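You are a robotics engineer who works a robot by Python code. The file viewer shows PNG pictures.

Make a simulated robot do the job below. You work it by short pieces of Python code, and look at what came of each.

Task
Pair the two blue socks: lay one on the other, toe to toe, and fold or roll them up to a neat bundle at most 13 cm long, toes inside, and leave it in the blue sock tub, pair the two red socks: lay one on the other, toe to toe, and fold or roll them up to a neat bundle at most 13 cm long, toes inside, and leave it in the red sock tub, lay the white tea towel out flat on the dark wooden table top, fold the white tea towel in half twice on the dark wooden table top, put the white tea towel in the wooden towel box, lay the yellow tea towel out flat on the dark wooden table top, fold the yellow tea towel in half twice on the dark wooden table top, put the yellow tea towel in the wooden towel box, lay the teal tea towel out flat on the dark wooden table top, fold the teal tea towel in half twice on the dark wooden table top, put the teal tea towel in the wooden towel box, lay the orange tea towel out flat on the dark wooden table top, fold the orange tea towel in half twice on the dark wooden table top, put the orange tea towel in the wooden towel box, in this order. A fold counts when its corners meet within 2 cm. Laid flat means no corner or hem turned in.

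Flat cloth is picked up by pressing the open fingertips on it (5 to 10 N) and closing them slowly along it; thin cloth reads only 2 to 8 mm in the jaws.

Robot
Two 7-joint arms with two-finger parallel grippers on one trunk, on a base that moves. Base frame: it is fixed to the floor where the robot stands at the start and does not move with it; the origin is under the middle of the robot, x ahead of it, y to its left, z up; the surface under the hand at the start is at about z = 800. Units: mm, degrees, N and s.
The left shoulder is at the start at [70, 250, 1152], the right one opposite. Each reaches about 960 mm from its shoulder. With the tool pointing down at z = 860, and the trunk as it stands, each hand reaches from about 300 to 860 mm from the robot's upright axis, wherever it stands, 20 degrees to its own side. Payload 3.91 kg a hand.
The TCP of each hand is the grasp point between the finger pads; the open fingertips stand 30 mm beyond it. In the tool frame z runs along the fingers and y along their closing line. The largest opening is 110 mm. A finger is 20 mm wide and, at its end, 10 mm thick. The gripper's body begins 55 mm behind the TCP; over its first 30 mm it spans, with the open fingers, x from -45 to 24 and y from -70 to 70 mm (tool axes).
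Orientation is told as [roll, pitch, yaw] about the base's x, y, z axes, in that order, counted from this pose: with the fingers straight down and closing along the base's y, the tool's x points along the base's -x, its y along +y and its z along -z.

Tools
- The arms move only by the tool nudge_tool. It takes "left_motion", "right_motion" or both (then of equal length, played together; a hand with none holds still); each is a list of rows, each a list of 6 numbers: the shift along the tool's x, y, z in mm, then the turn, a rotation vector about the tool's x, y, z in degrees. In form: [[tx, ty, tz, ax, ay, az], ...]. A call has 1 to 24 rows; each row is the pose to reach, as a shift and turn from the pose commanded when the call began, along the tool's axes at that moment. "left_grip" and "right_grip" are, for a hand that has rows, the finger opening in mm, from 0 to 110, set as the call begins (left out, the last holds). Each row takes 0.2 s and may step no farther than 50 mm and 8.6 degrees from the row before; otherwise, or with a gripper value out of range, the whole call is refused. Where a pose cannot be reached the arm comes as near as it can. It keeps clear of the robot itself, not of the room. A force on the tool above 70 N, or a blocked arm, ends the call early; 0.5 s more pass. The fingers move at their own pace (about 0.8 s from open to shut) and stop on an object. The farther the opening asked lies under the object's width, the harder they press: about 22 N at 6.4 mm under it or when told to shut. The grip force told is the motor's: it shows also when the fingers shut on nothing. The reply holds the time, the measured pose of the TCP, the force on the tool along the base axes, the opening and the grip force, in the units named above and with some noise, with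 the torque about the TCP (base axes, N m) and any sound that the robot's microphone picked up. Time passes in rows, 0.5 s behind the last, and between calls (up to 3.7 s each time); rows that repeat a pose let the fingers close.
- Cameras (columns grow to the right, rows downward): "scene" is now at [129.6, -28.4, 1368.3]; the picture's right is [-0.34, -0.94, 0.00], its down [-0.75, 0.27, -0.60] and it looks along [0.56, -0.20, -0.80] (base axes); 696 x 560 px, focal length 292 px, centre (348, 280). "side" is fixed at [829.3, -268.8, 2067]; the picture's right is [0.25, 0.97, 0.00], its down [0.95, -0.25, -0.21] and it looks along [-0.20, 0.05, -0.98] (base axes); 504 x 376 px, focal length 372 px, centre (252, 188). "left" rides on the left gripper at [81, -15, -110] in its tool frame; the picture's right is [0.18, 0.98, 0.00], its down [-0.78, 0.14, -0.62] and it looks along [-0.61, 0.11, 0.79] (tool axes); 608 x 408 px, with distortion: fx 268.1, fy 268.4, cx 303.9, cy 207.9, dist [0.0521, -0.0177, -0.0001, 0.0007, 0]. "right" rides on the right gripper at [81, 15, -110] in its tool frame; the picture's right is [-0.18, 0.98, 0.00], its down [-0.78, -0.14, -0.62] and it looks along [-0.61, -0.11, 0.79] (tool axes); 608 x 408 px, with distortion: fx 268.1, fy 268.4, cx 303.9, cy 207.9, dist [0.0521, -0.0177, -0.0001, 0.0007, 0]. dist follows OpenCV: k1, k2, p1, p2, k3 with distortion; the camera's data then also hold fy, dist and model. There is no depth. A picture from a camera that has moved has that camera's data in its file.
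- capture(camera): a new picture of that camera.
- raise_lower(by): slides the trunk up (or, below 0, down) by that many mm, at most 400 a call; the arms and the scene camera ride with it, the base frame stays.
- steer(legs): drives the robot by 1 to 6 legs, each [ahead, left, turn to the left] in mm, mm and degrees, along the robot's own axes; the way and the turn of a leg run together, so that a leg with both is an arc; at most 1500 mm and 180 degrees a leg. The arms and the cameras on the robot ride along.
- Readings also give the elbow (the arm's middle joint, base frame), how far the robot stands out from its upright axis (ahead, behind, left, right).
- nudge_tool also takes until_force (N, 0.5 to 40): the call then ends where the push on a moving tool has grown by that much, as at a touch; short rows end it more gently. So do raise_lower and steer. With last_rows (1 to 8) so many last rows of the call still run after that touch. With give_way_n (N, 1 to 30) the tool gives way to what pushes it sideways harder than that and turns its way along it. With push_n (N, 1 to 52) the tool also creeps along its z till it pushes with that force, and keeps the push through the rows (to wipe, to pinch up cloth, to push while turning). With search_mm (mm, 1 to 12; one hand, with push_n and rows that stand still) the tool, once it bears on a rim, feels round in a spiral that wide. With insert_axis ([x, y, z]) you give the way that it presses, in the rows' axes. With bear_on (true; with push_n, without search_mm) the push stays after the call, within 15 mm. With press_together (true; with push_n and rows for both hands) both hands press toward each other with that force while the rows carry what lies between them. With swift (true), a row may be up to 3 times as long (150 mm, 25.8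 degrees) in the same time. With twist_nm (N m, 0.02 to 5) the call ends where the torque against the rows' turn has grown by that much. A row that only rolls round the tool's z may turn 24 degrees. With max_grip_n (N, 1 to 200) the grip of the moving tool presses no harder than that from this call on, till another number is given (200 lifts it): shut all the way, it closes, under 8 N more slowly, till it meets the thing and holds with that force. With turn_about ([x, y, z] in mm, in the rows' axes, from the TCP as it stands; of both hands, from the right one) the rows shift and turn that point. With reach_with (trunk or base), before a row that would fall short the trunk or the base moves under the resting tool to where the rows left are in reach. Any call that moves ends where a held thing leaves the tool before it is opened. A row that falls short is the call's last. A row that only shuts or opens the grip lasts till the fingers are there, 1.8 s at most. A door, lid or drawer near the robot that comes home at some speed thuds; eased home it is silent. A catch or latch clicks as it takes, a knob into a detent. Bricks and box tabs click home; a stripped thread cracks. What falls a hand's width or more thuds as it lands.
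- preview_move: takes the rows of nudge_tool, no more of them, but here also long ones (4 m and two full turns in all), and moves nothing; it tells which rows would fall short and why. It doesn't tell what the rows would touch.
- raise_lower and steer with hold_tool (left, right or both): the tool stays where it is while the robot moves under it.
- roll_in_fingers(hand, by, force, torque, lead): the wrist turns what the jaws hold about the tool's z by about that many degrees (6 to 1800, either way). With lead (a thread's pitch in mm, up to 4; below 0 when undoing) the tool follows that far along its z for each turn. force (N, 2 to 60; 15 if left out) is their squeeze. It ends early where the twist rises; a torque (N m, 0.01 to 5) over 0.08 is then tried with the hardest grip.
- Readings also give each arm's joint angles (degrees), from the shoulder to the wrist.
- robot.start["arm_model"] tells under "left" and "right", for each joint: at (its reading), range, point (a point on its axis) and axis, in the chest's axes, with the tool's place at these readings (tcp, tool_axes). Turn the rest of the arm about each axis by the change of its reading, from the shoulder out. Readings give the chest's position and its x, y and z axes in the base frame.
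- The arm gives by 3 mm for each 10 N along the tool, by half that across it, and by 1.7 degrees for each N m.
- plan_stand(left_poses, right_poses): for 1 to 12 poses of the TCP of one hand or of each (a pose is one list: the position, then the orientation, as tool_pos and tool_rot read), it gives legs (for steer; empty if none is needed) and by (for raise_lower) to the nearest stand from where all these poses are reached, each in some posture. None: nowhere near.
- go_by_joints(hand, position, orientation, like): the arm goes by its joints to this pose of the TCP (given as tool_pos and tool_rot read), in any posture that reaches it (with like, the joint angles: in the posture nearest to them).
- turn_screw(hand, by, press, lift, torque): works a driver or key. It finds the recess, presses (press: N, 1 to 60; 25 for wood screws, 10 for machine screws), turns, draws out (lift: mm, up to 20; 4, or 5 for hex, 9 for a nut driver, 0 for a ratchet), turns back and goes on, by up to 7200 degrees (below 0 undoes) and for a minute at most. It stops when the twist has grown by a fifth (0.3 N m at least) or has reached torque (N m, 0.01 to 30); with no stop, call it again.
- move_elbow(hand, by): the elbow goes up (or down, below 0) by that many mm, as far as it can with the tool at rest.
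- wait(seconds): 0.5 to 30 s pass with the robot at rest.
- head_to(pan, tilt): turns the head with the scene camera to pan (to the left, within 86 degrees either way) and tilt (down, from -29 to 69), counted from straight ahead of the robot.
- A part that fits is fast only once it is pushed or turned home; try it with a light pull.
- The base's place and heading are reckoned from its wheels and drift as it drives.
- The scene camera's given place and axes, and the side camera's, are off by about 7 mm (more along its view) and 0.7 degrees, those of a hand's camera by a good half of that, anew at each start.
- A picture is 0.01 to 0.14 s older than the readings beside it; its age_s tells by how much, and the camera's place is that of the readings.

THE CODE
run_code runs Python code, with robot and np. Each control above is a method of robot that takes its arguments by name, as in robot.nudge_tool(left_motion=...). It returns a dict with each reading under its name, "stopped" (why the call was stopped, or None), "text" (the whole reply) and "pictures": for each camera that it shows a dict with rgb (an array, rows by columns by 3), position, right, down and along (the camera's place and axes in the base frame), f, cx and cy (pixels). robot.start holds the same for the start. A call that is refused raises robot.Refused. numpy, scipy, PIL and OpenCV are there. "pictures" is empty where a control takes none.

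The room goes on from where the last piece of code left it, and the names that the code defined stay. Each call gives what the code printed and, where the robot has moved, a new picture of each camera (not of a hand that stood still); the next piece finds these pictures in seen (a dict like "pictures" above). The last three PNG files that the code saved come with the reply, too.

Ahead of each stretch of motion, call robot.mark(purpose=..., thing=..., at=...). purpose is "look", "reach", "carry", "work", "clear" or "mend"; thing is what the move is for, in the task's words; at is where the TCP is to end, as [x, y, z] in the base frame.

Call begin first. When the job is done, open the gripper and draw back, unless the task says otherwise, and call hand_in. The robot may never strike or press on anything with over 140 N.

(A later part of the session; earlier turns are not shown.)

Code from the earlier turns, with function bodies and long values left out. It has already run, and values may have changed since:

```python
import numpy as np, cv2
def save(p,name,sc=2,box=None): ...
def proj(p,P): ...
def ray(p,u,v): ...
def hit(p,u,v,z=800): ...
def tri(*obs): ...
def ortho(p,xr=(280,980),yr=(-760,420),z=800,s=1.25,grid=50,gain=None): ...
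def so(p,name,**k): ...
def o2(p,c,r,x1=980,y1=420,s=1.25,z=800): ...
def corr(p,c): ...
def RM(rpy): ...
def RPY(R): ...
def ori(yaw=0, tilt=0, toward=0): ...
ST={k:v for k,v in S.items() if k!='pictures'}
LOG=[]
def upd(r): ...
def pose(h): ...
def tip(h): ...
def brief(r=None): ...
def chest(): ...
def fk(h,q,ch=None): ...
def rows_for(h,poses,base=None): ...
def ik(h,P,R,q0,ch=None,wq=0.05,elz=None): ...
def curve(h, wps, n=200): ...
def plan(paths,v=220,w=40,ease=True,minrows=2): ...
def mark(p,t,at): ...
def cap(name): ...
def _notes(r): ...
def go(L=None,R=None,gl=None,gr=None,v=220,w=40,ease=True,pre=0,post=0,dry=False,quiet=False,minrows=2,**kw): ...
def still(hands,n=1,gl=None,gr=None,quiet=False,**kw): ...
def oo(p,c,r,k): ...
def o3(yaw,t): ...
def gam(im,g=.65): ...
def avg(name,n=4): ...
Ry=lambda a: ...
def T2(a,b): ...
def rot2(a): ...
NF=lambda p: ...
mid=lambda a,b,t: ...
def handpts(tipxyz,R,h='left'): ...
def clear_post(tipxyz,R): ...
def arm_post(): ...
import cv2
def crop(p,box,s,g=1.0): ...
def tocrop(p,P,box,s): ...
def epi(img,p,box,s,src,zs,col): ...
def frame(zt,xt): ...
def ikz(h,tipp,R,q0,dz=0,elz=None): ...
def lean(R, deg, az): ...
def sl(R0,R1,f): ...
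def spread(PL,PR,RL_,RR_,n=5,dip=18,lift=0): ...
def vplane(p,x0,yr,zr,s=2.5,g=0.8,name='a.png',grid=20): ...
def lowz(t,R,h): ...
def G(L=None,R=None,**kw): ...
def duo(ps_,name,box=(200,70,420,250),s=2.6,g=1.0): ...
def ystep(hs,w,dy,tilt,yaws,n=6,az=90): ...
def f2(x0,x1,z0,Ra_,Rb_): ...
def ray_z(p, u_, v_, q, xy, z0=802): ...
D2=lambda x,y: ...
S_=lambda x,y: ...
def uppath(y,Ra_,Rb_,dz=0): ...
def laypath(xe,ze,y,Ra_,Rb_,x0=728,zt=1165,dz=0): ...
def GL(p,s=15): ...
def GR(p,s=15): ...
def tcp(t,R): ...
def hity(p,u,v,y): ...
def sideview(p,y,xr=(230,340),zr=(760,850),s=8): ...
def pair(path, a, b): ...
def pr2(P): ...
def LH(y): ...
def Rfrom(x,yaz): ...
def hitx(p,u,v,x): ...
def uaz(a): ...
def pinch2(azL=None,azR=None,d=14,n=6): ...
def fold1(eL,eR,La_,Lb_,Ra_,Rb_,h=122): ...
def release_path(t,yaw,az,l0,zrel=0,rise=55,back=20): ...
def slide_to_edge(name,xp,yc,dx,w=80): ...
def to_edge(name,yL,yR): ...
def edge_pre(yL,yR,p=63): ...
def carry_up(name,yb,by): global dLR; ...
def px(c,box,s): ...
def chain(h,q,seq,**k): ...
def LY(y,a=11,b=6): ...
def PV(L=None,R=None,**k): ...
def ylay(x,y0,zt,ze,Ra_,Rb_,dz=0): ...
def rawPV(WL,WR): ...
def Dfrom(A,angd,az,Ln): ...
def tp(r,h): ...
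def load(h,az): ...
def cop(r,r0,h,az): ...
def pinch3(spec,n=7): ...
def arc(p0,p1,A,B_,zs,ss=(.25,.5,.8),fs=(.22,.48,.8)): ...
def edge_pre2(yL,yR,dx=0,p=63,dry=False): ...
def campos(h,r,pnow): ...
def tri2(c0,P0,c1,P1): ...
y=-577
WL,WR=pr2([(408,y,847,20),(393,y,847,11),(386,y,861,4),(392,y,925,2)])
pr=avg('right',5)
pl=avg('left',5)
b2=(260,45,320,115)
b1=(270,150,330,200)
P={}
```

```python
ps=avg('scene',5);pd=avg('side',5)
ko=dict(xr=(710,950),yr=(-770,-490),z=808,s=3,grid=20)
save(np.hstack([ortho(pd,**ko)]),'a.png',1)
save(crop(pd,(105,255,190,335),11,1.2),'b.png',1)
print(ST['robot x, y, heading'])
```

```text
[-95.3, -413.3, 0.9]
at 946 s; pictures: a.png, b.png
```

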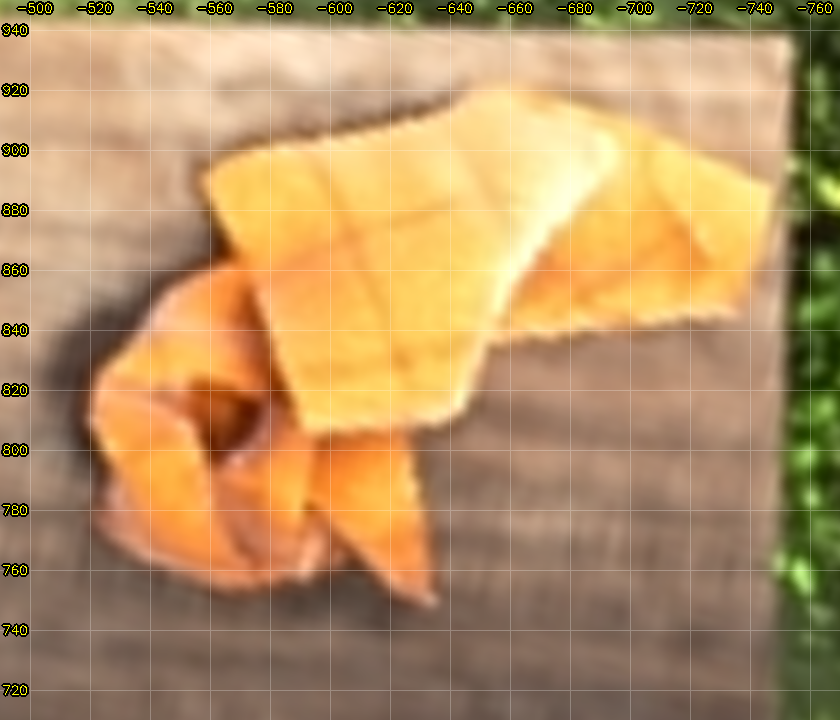

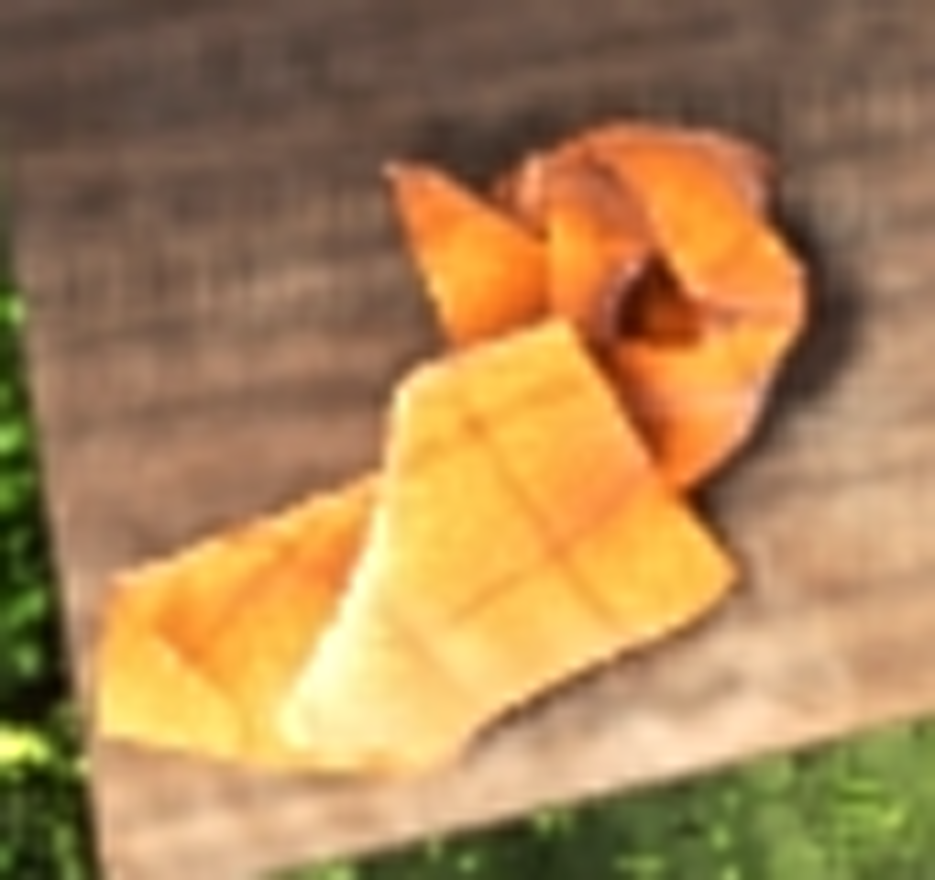

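```python
mark('reach','orange tea towel',(884,-560,805))
upd(robot.steer(legs=[[200,110,-0.6]]));print(ST['robot x, y, heading'],ST['stopped']);brief()
WR=[((720,-555,925),lean(ori(50,6,90),4,0)),((830,-556,895),ori(5)),((880,-556,868),ori(-28))]
WL=[((610,-360,975),lean(ori(-88,25,-88),0,0)),((635,-230,1010),o3(-86,45)),((650,-125,1015),o3(-85,58))]
print(PV(L=WL,R=WR,v=230,w=42))
```

```text
[105.9, -304.3, 0.2] None
t 948.6 stopped None
  left tcp [ 588.1 -462.2  954.9] tip [ 589.1 -469.8  925.9] rot [  2.1 -14.6 -90.8] F [0.  0.2 0.8] w 43.7 g 0.0 
      q [ 83.1   3.4 -98.8  94.5  79.5 -66.7   2.2] el [ 570.9  -46.  1197.9]
  right tcp [ 582.8 -567.1  962. ] tip [ 584.1 -559.3  933.1] rot [ -2.5 -15.1  90.3] F [ 0.3 -0.1 -0.6] w 44.5 g 0.1 
      q [ 43.9  61.  -51.9 121.4  77.5 -83.6 -37.8] el [ 330.  -892.9 1108.2]
every row is in reach
at 949 s; pictures: scene, right, left, side
```

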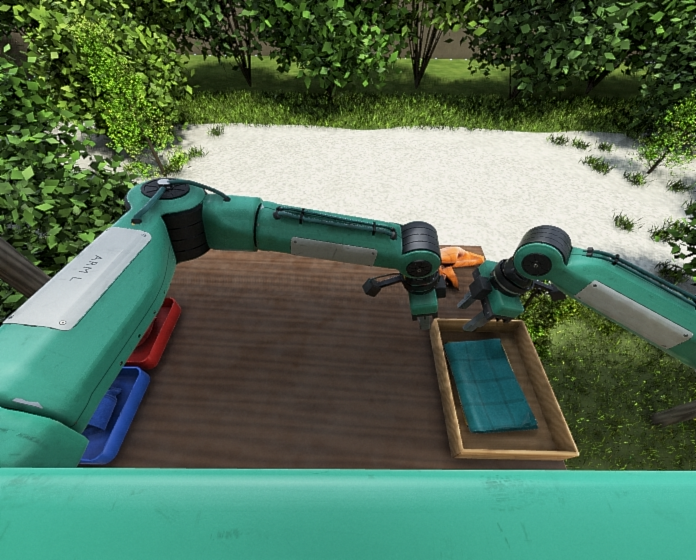

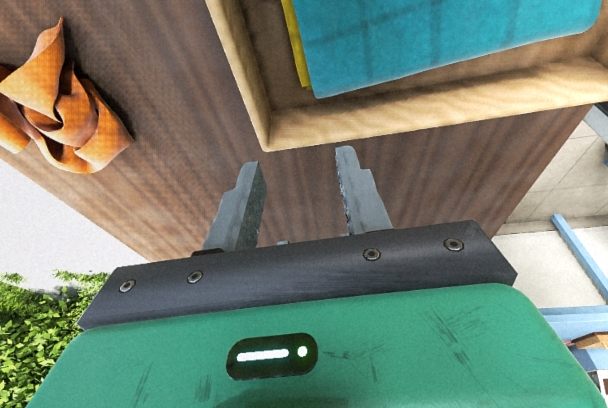

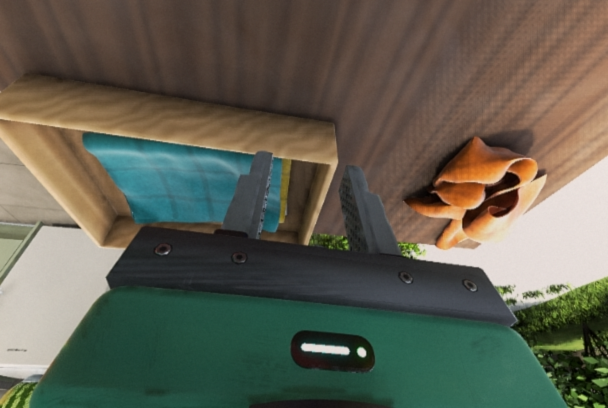

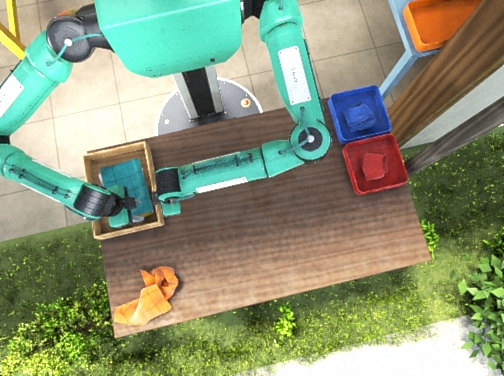

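```python
G(L=WL,R=WR,gl=46,gr=30,v=230,w=42)
pr=avg('right',4)
save(np.hstack([ortho(pr,xr=(835,935),yr=(-605,-505),z=809,s=7,grid=10),crop(pr,(220,60,400,240),700/180,.9)]),'a.png',1)
```

```text
t 952.9 stopped None
  left tcp [ 648.4  -99.5 1030. ] tip [ 650.6 -124.9 1014.2] rot [ -0.2 -58.2 -84.8] F [-0.4  1.   1.4] w 46.5 g 0.1 
      q [ 62.7  63.7 -73.7 108.4 125.8 -47.7 -63.7] el [ 348.1  299.1 1164.9]
  right tcp [ 880.6 -556.   897.6] tip [ 880.6 -555.9  867.6] rot [  0.2   0.  -28. ] F [ 0.   0.1 -0.7] w 30.4 g 0.0 
      q [ 62.6  19.2 -50.5  48.9  51.6 -92.6  47.7] el [ 522.1 -667.1 1084.1]
at 953 s; pictures: scene, right, left, side, a.png
```

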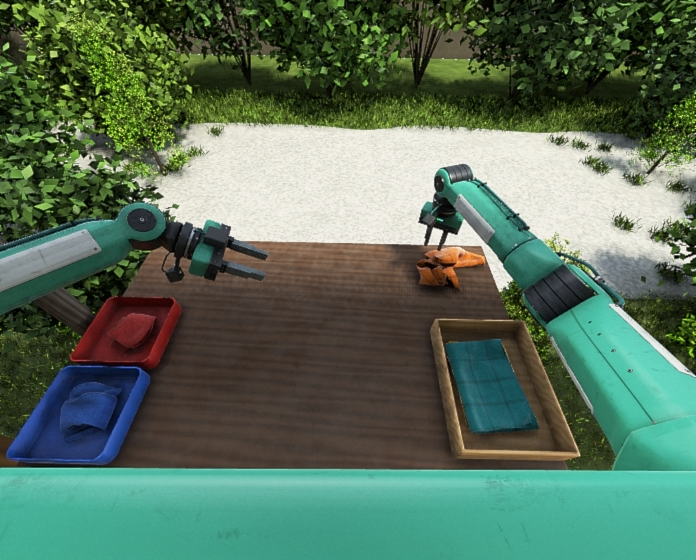

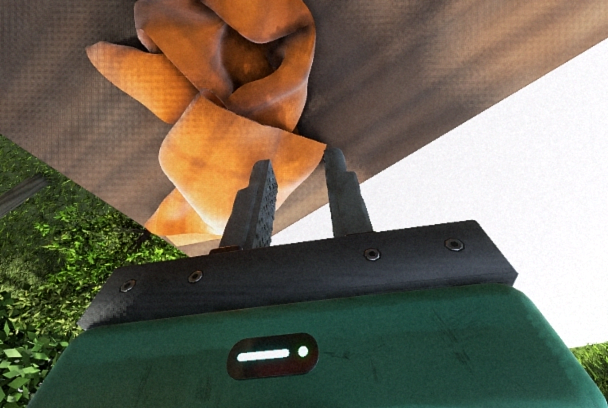

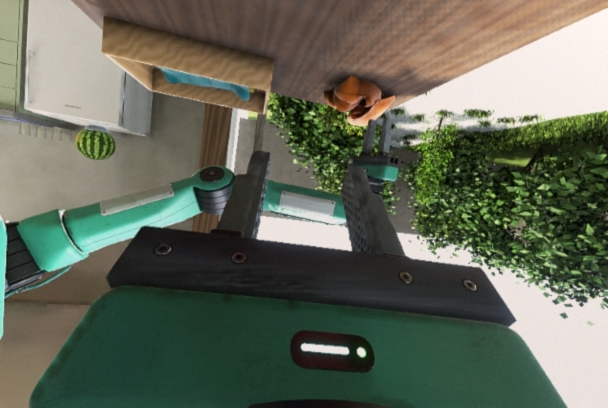

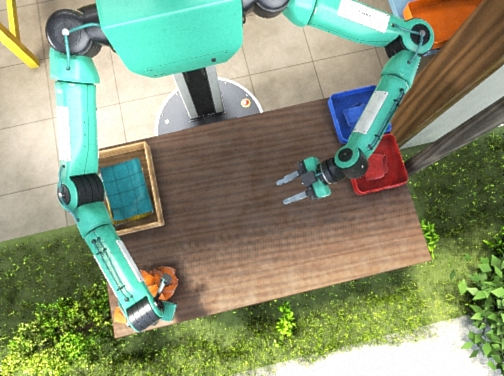

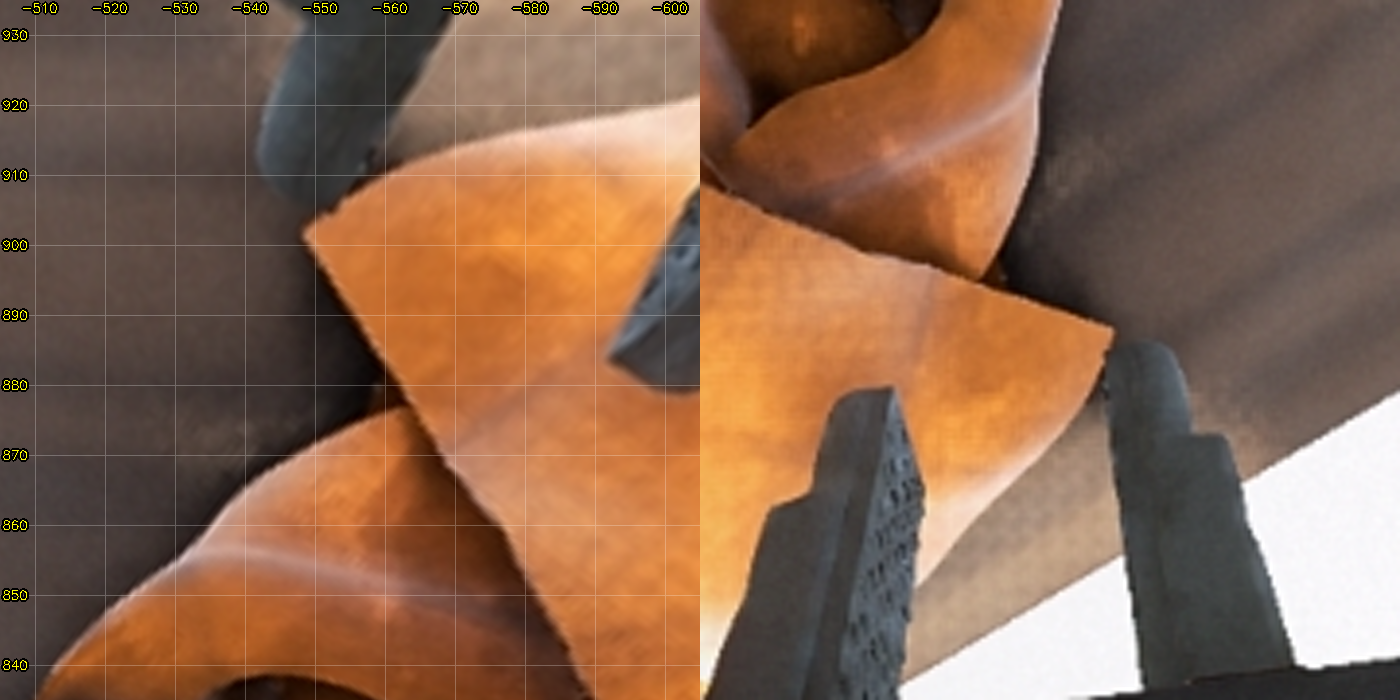

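```python
pl=avg('left',5);ps=avg('scene',5)
b1=(315,65,415,140);b2=(220,60,400,240);s2=700/180;b3=(405,235,495,300)
save(crop(pl,b1,12,.7),'a.png',1);save(crop(ps,b3,12,1.0),'b.png',1)
oR=(pr,*px((1113-700,328),b2,s2))
for z in(810,820,830,840):
    P_=hit(*oR,z=z);print(z,P_,tocrop(pl,P_,b1,12),tocrop(ps,P_,b3,12),proj(pd,P_))
print(proj(pd,np.array([892,-557,808.])))
```

```text
810 [ 901.  -547.9  810. ] (949, 427) (242, 211) [174.8 309.2]
820 [ 896.8 -545.8  820. ] (924, 475) (245, 195) [174.5 308. ]
830 [ 892.6 -543.7  830. ] (899, 524) (248, 179) [174.2 306.9]
840 [ 888.4 -541.6  840. ] (873, 573) (250, 163) [173.9 305.7]
[171.6 307.1]
at 953 s; pictures: a.png, b.png
```

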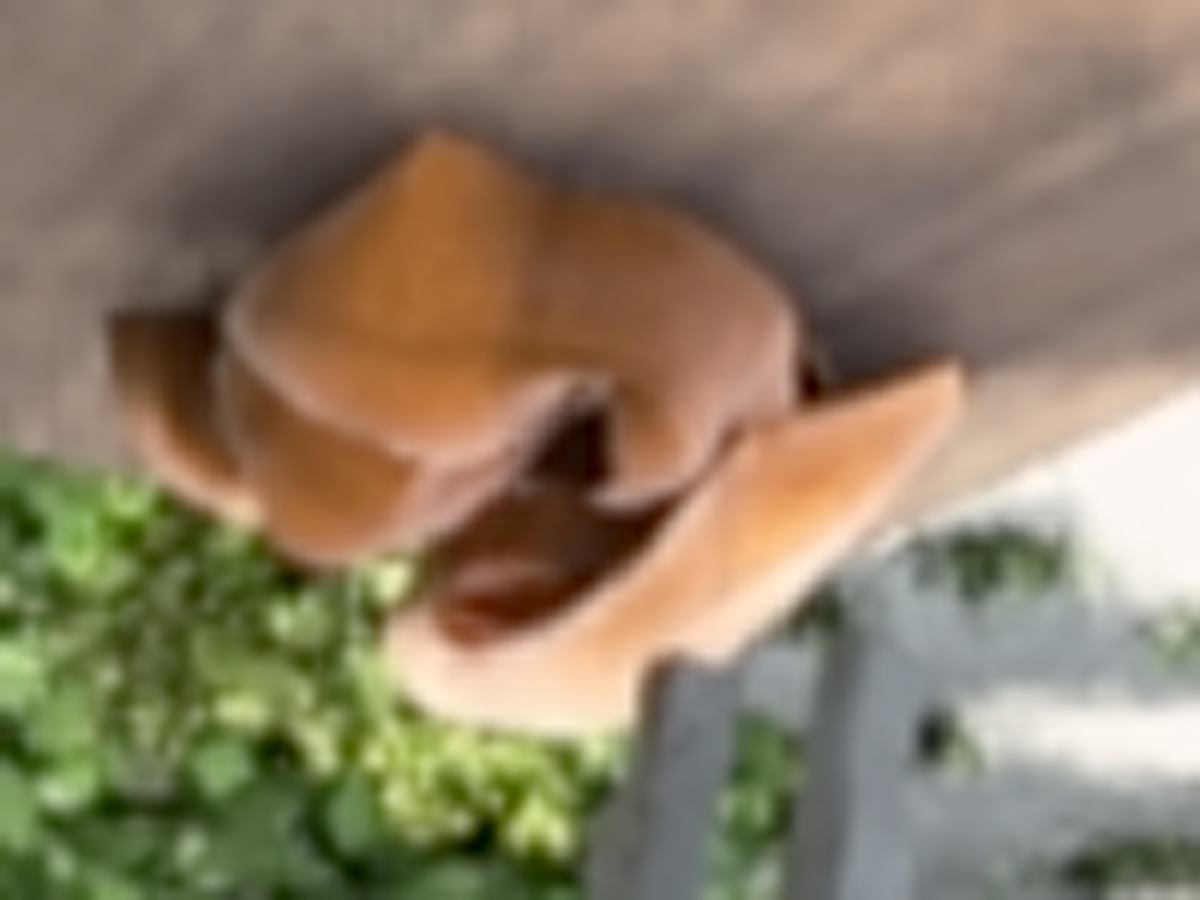

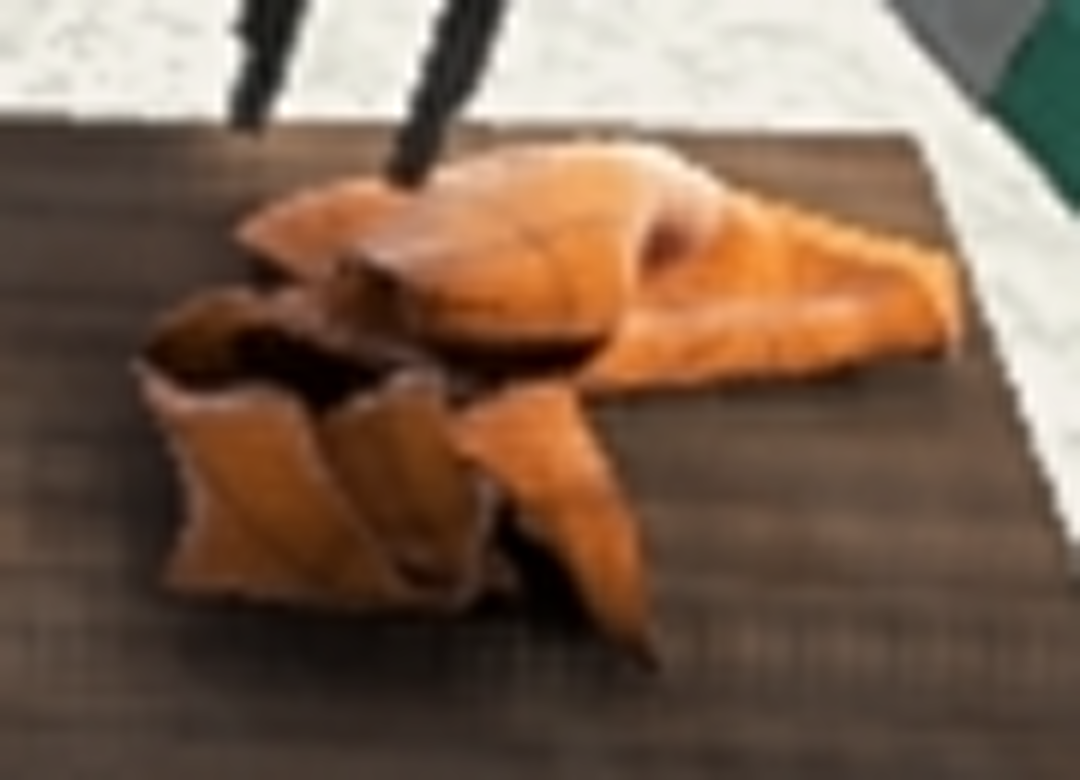

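```python
cO=np.array([903,-549,807.]);pO=cO+10*uaz(246)
r0=LOG[-1]
G(R=[((pO[0]-3,pO[1],840),ori(-25,2,246)),((pO[0],pO[1],812),ori(-24,2.6,246))],gr=32,v=100,quiet=True)
still(['right'],4,push_n=6,quiet=True);print(tip('right'),cop(LOG[-1],r0,'right',246))
pr=avg('right',4);pl=avg('left',4)
save(np.hstack([ortho(pr,xr=(845,945),yr=(-605,-505),z=808,s=7,grid=10),crop(pr,(220,80,380,240),700/160,.9)]),'a.png',1)
```

```text
[ 899.2 -558.4  811.1] lean 2.9 w 30.4 z 811.1 Fz 6.6 Fu -0.5 cop 21.0
at 955 s; pictures: scene, right, side, a.png
```

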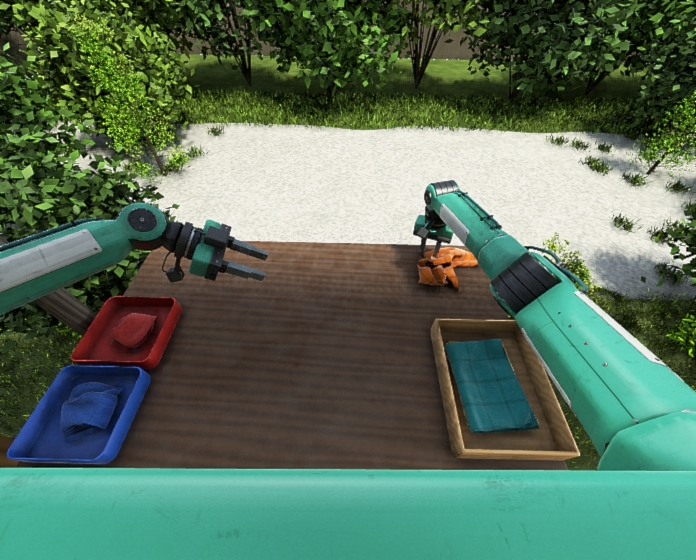

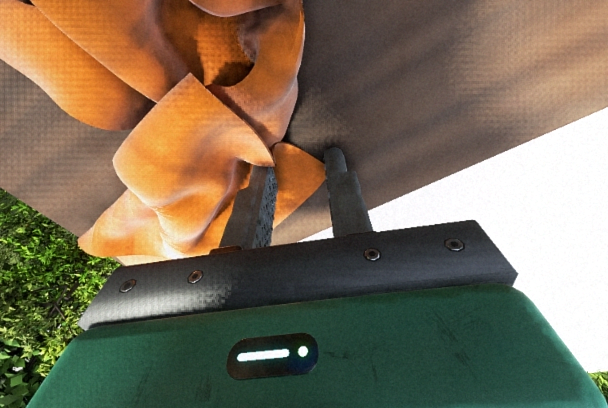

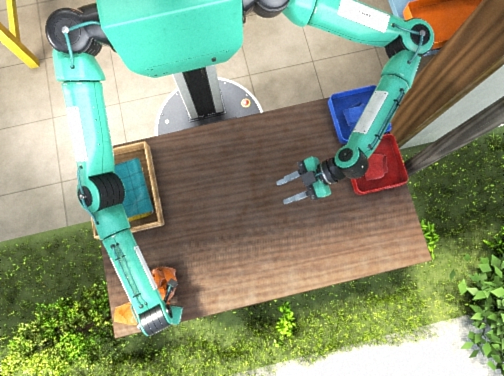

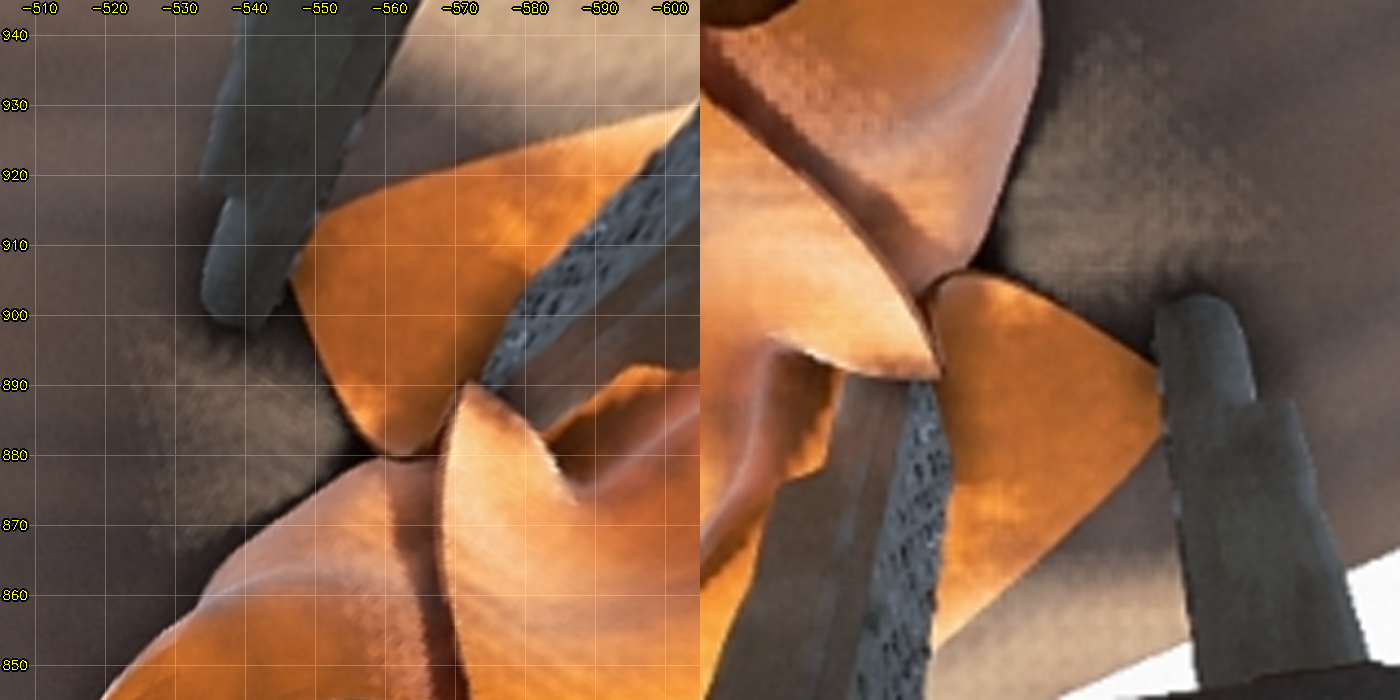

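```python
t=tip('right')
go(R=[(t+[0,0,-.6],lean(pose('right')[1],2.0,246))],gr=39,v=20,post=2,push_n=6,quiet=True)
print(tip('right'),cop(LOG[-1],r0,'right',246))
pr=avg('right',4);pl=avg('left',4)
save(np.hstack([ortho(pr,xr=(845,945),yr=(-605,-505),z=808,s=7,grid=10),crop(pr,(220,80,380,240),700/160,.9)]),'a.png',1)
save(crop(pl,(345,70,415,125),14,.7),'b.png',1)
```

```text
[ 899.7 -558.2  811.7] lean 4.8 w 38.7 z 811.7 Fz 6.7 Fu 0.3 cop -11.4
at 956 s; pictures: scene, right, side, a.png, b.png
```

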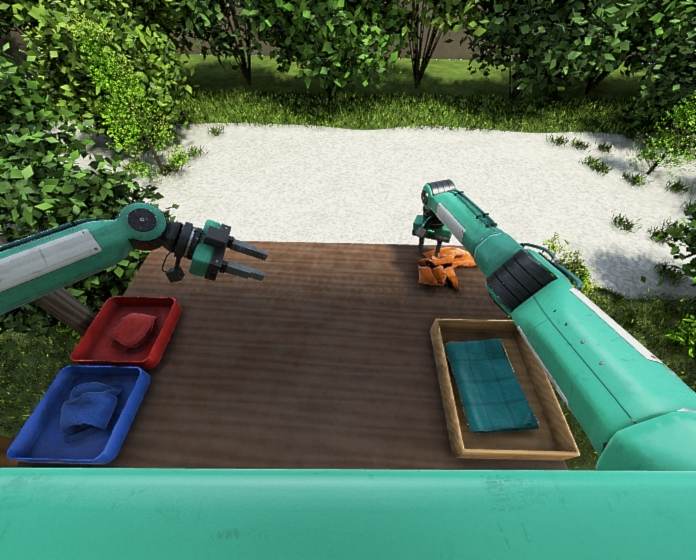

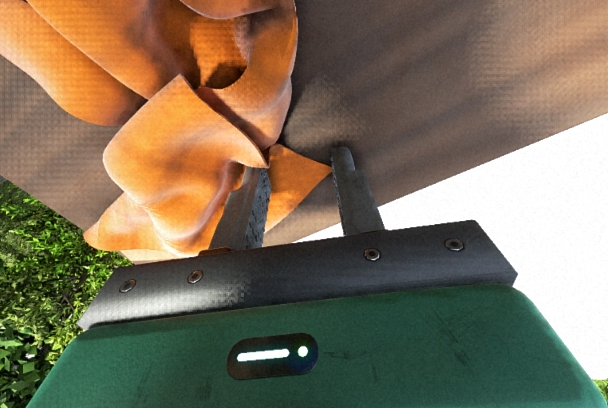

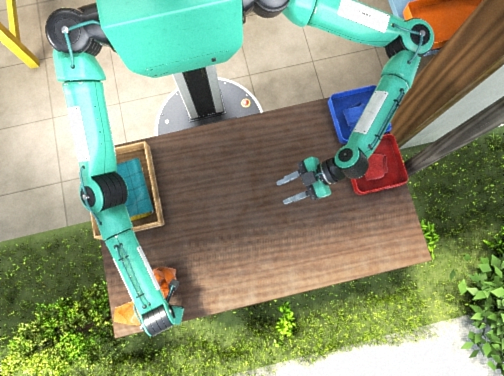

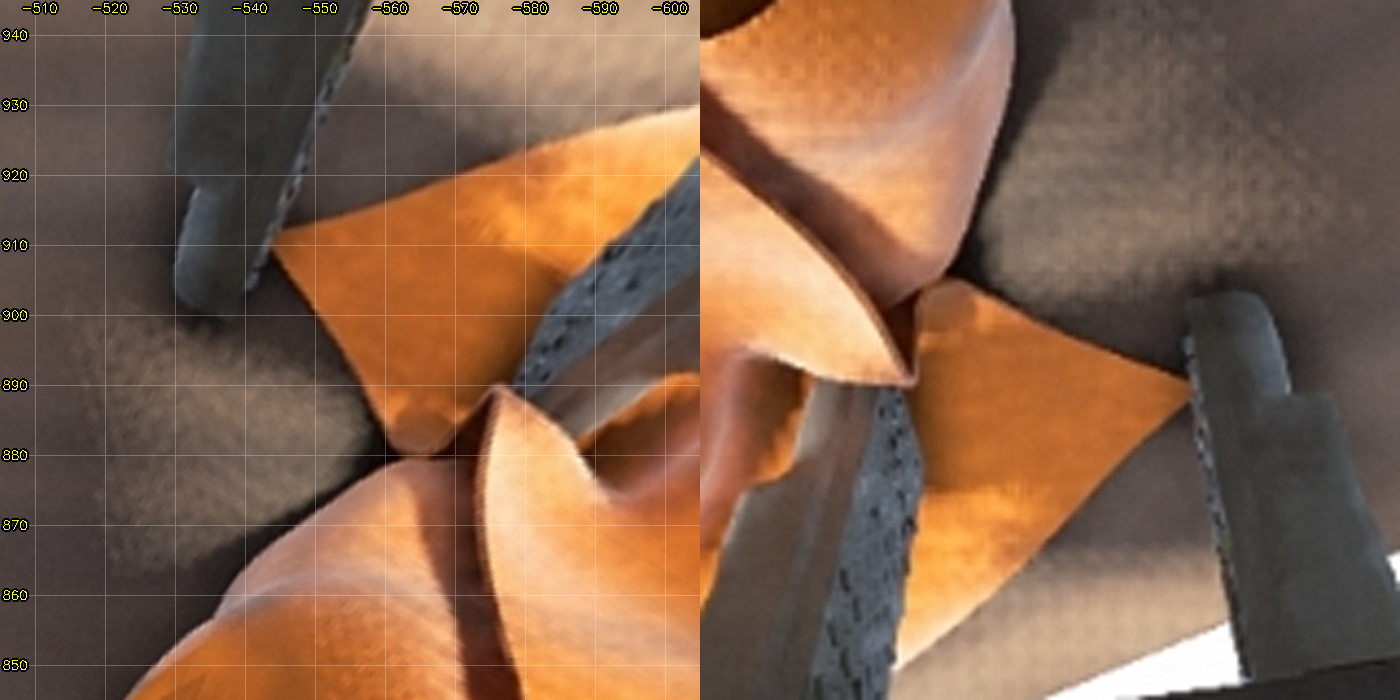

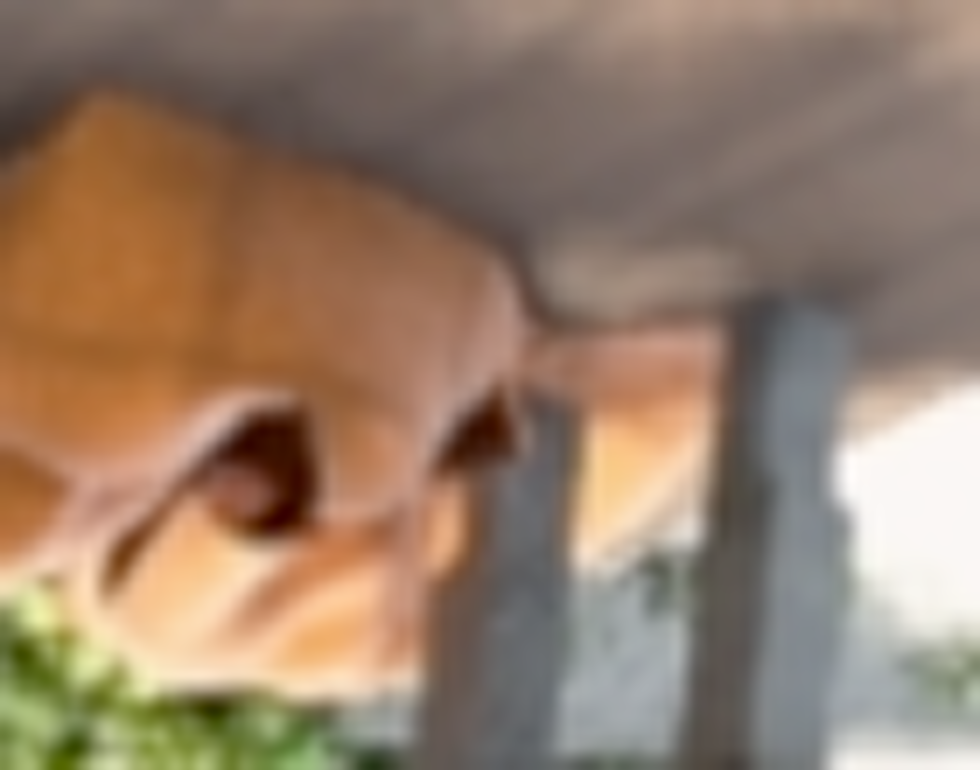

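```python
mark('reach','orange tea towel',(893,-573,811))
pinch3({'right':(246,[.5,1.4,2.6,3.6,4,4,4],[4.5,8,11.5,14.5,16,16,16])},n=6)
pr=avg('right',4)
save(crop(pr,(220,80,380,240),5,.9),'a.png',1)
```

```text
t 957.7 stopped None
  left tcp [ 648.1  -98.7 1029.4] tip [ 650.3 -124.1 1013.6] rot [ -0.2 -58.2 -84.8] F [-0.5  1.   1.2] w 46.5 g 0.0 
      q [ 62.6  63.6 -73.7 108.3 125.8 -47.8 -63.7] el [ 348.1  299.1 1164.9]
  right tcp [ 895.4 -567.1  839.6] tip [ 893.7 -571.2  809.9] rot [ -8.5  -0.1 -23.9] F [1.4 2.5 5. ] w 0.0 g 0.1 
      q [ 66.   10.  -55.1  26.4  46.1 -86.   36.8] el [ 543.  -604.  1099.1]
at 958 s; pictures: scene, right, side, a.png
```

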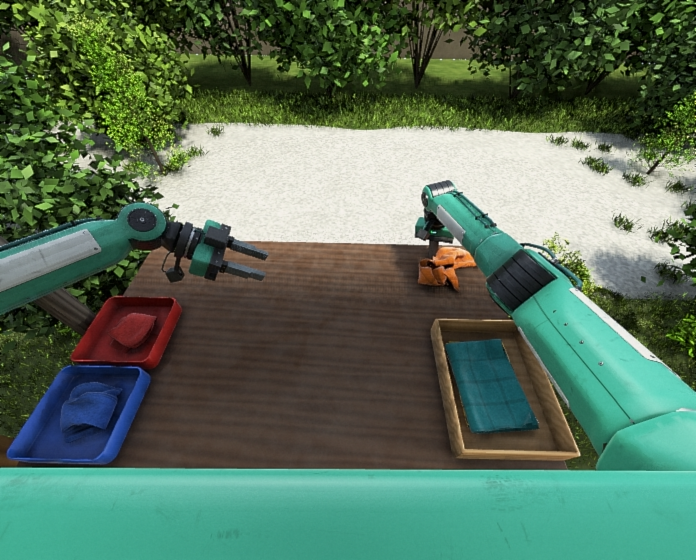

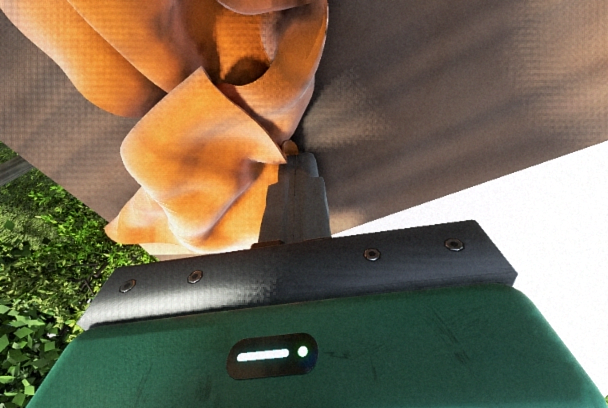

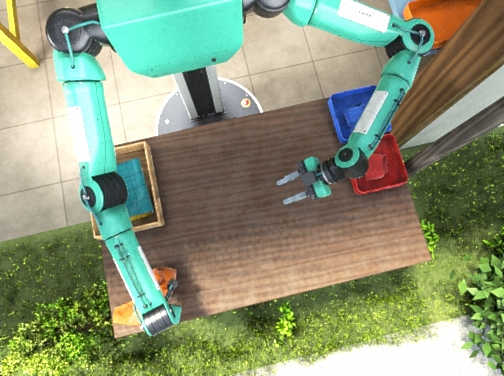

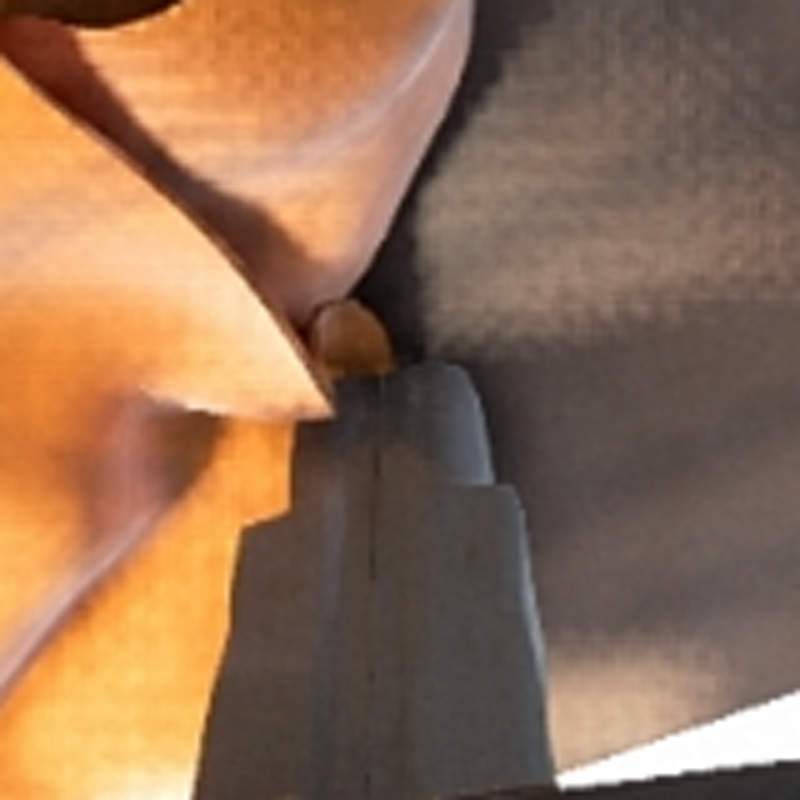

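```python
mark('mend','orange tea towel',(895,-565,862))
t=tip('right')
G(R=[(t+[1,2,22],ori(-24,4,246)),((893,-566,865),ori(-24))],gr=30,v=120,quiet=True,max_grip_n=200)
pr=avg('right',4);pl=avg('left',5)
save(np.hstack([ortho(pr,xr=(835,935),yr=(-615,-515),z=809,s=7,grid=10),crop(pr,(220,60,400,240),700/180,.9)]),'a.png',1)
save(crop(pl,b1,12,.7),'b.png',1)
```

```text
at 959 s; pictures: scene, right, side, a.png, b.png
```

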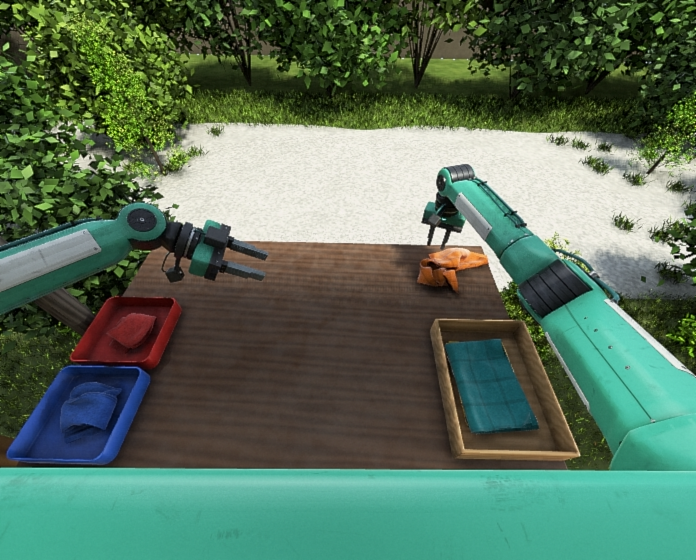

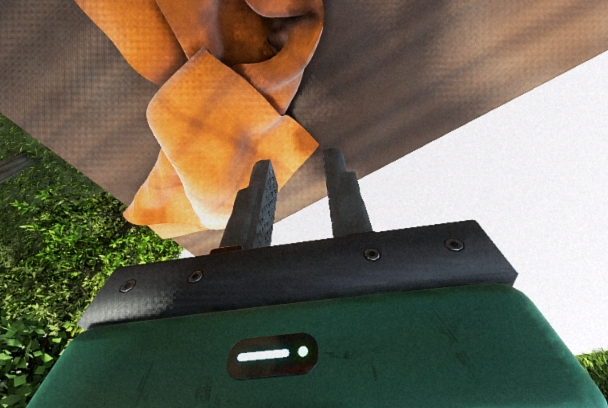

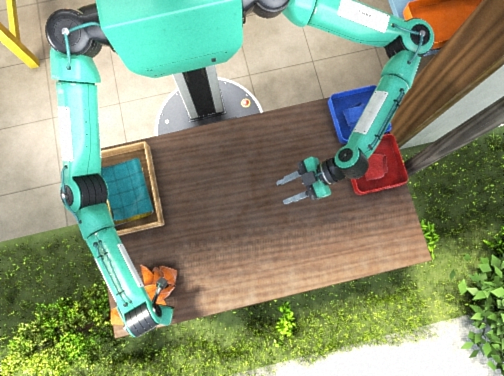

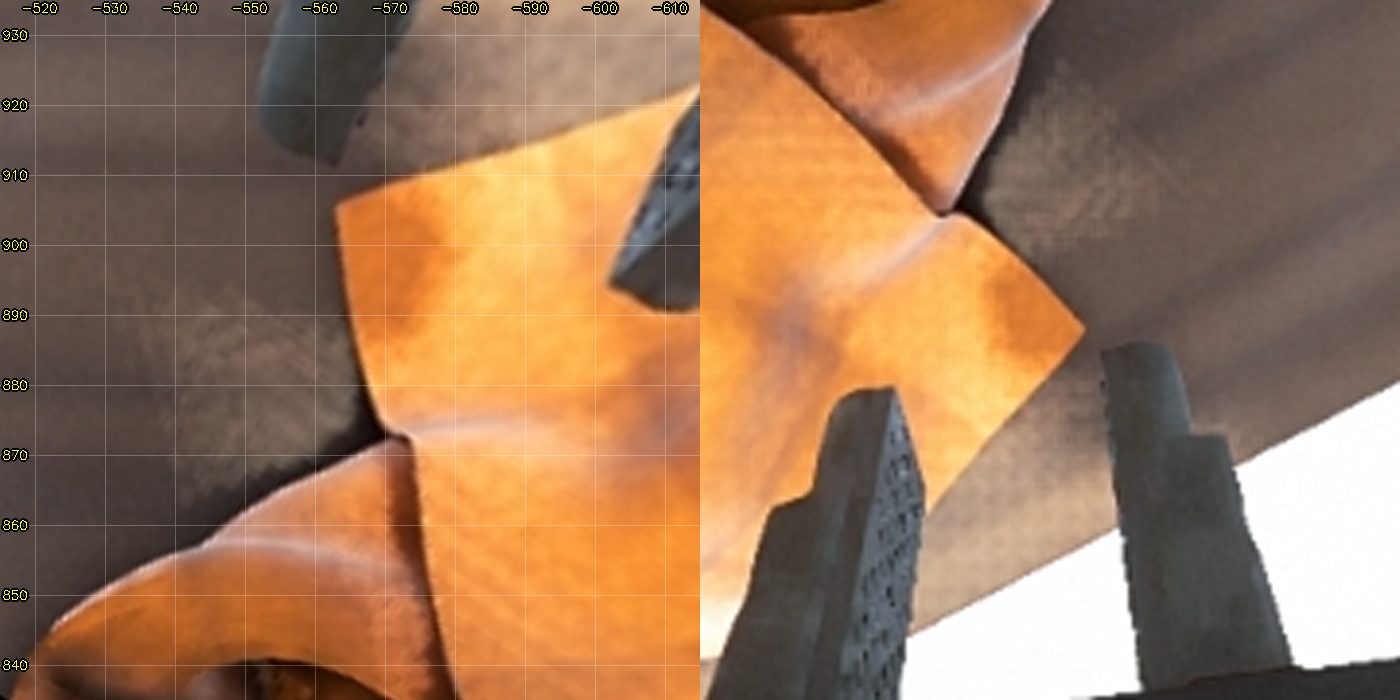

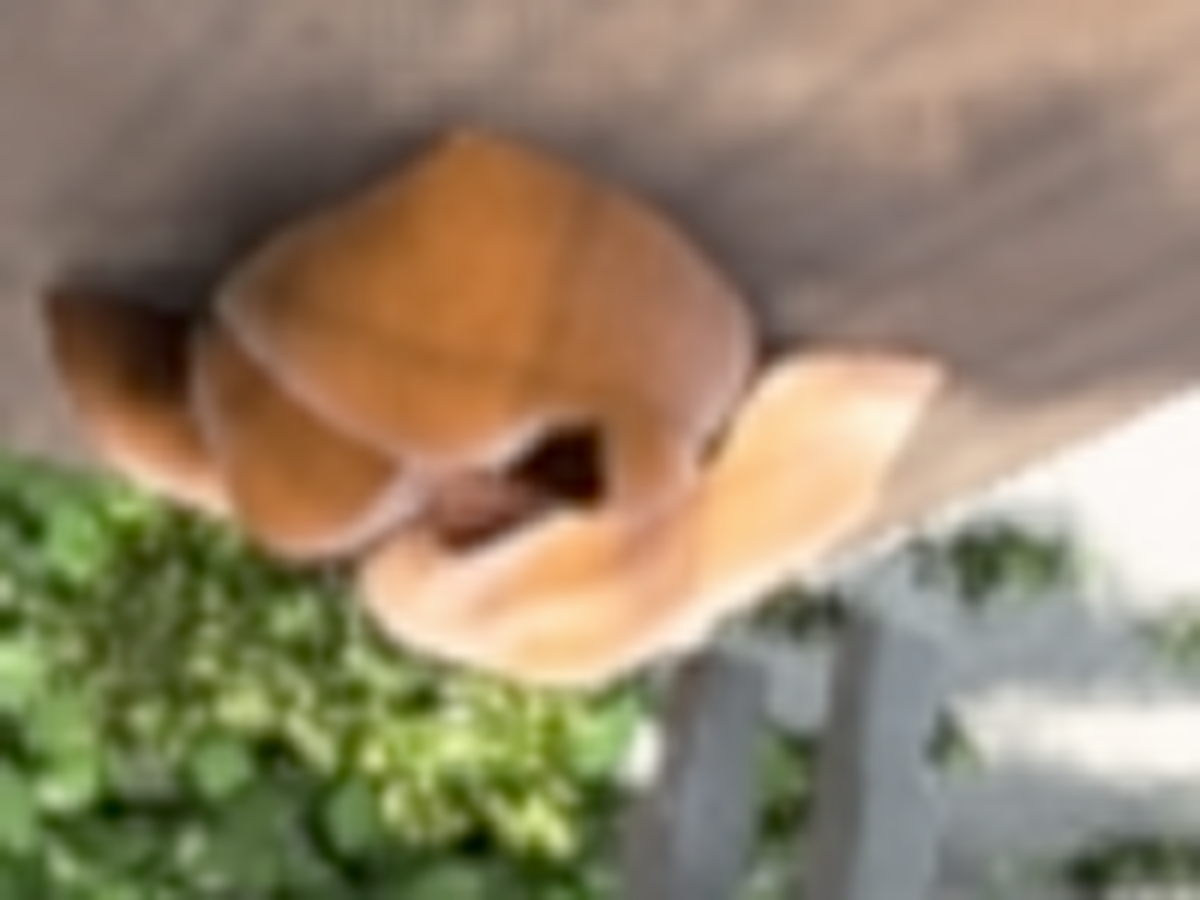

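```python
cO=np.array([906,-562.5,809.]);pO=cO+7.5*uaz(239)
r0=LOG[-1]
mark('mend','orange tea towel',(pO[0],pO[1],810))
G(R=[((pO[0]-2,pO[1],838),ori(-29,1.5,239)),((pO[0],pO[1],813),ori(-31,1.8,239))],gr=27,v=100,quiet=True)
still(['right'],4,push_n=6,quiet=True);print(tip('right'),cop(LOG[-1],r0,'right',239))
pr=avg('right',4);pl=avg('left',4)
save(np.hstack([ortho(pr,xr=(845,945),yr=(-615,-515),z=809.5,s=7,grid=10),crop(pr,(220,80,380,240),700/160,.9)]),'a.png',1)
```

```text
[ 902.2 -568.4  809.7] lean 1.8 w 27.3 z 809.7 Fz 7.5 Fu 1.4 cop 0.9
at 962 s; pictures: scene, right, side, a.png
```

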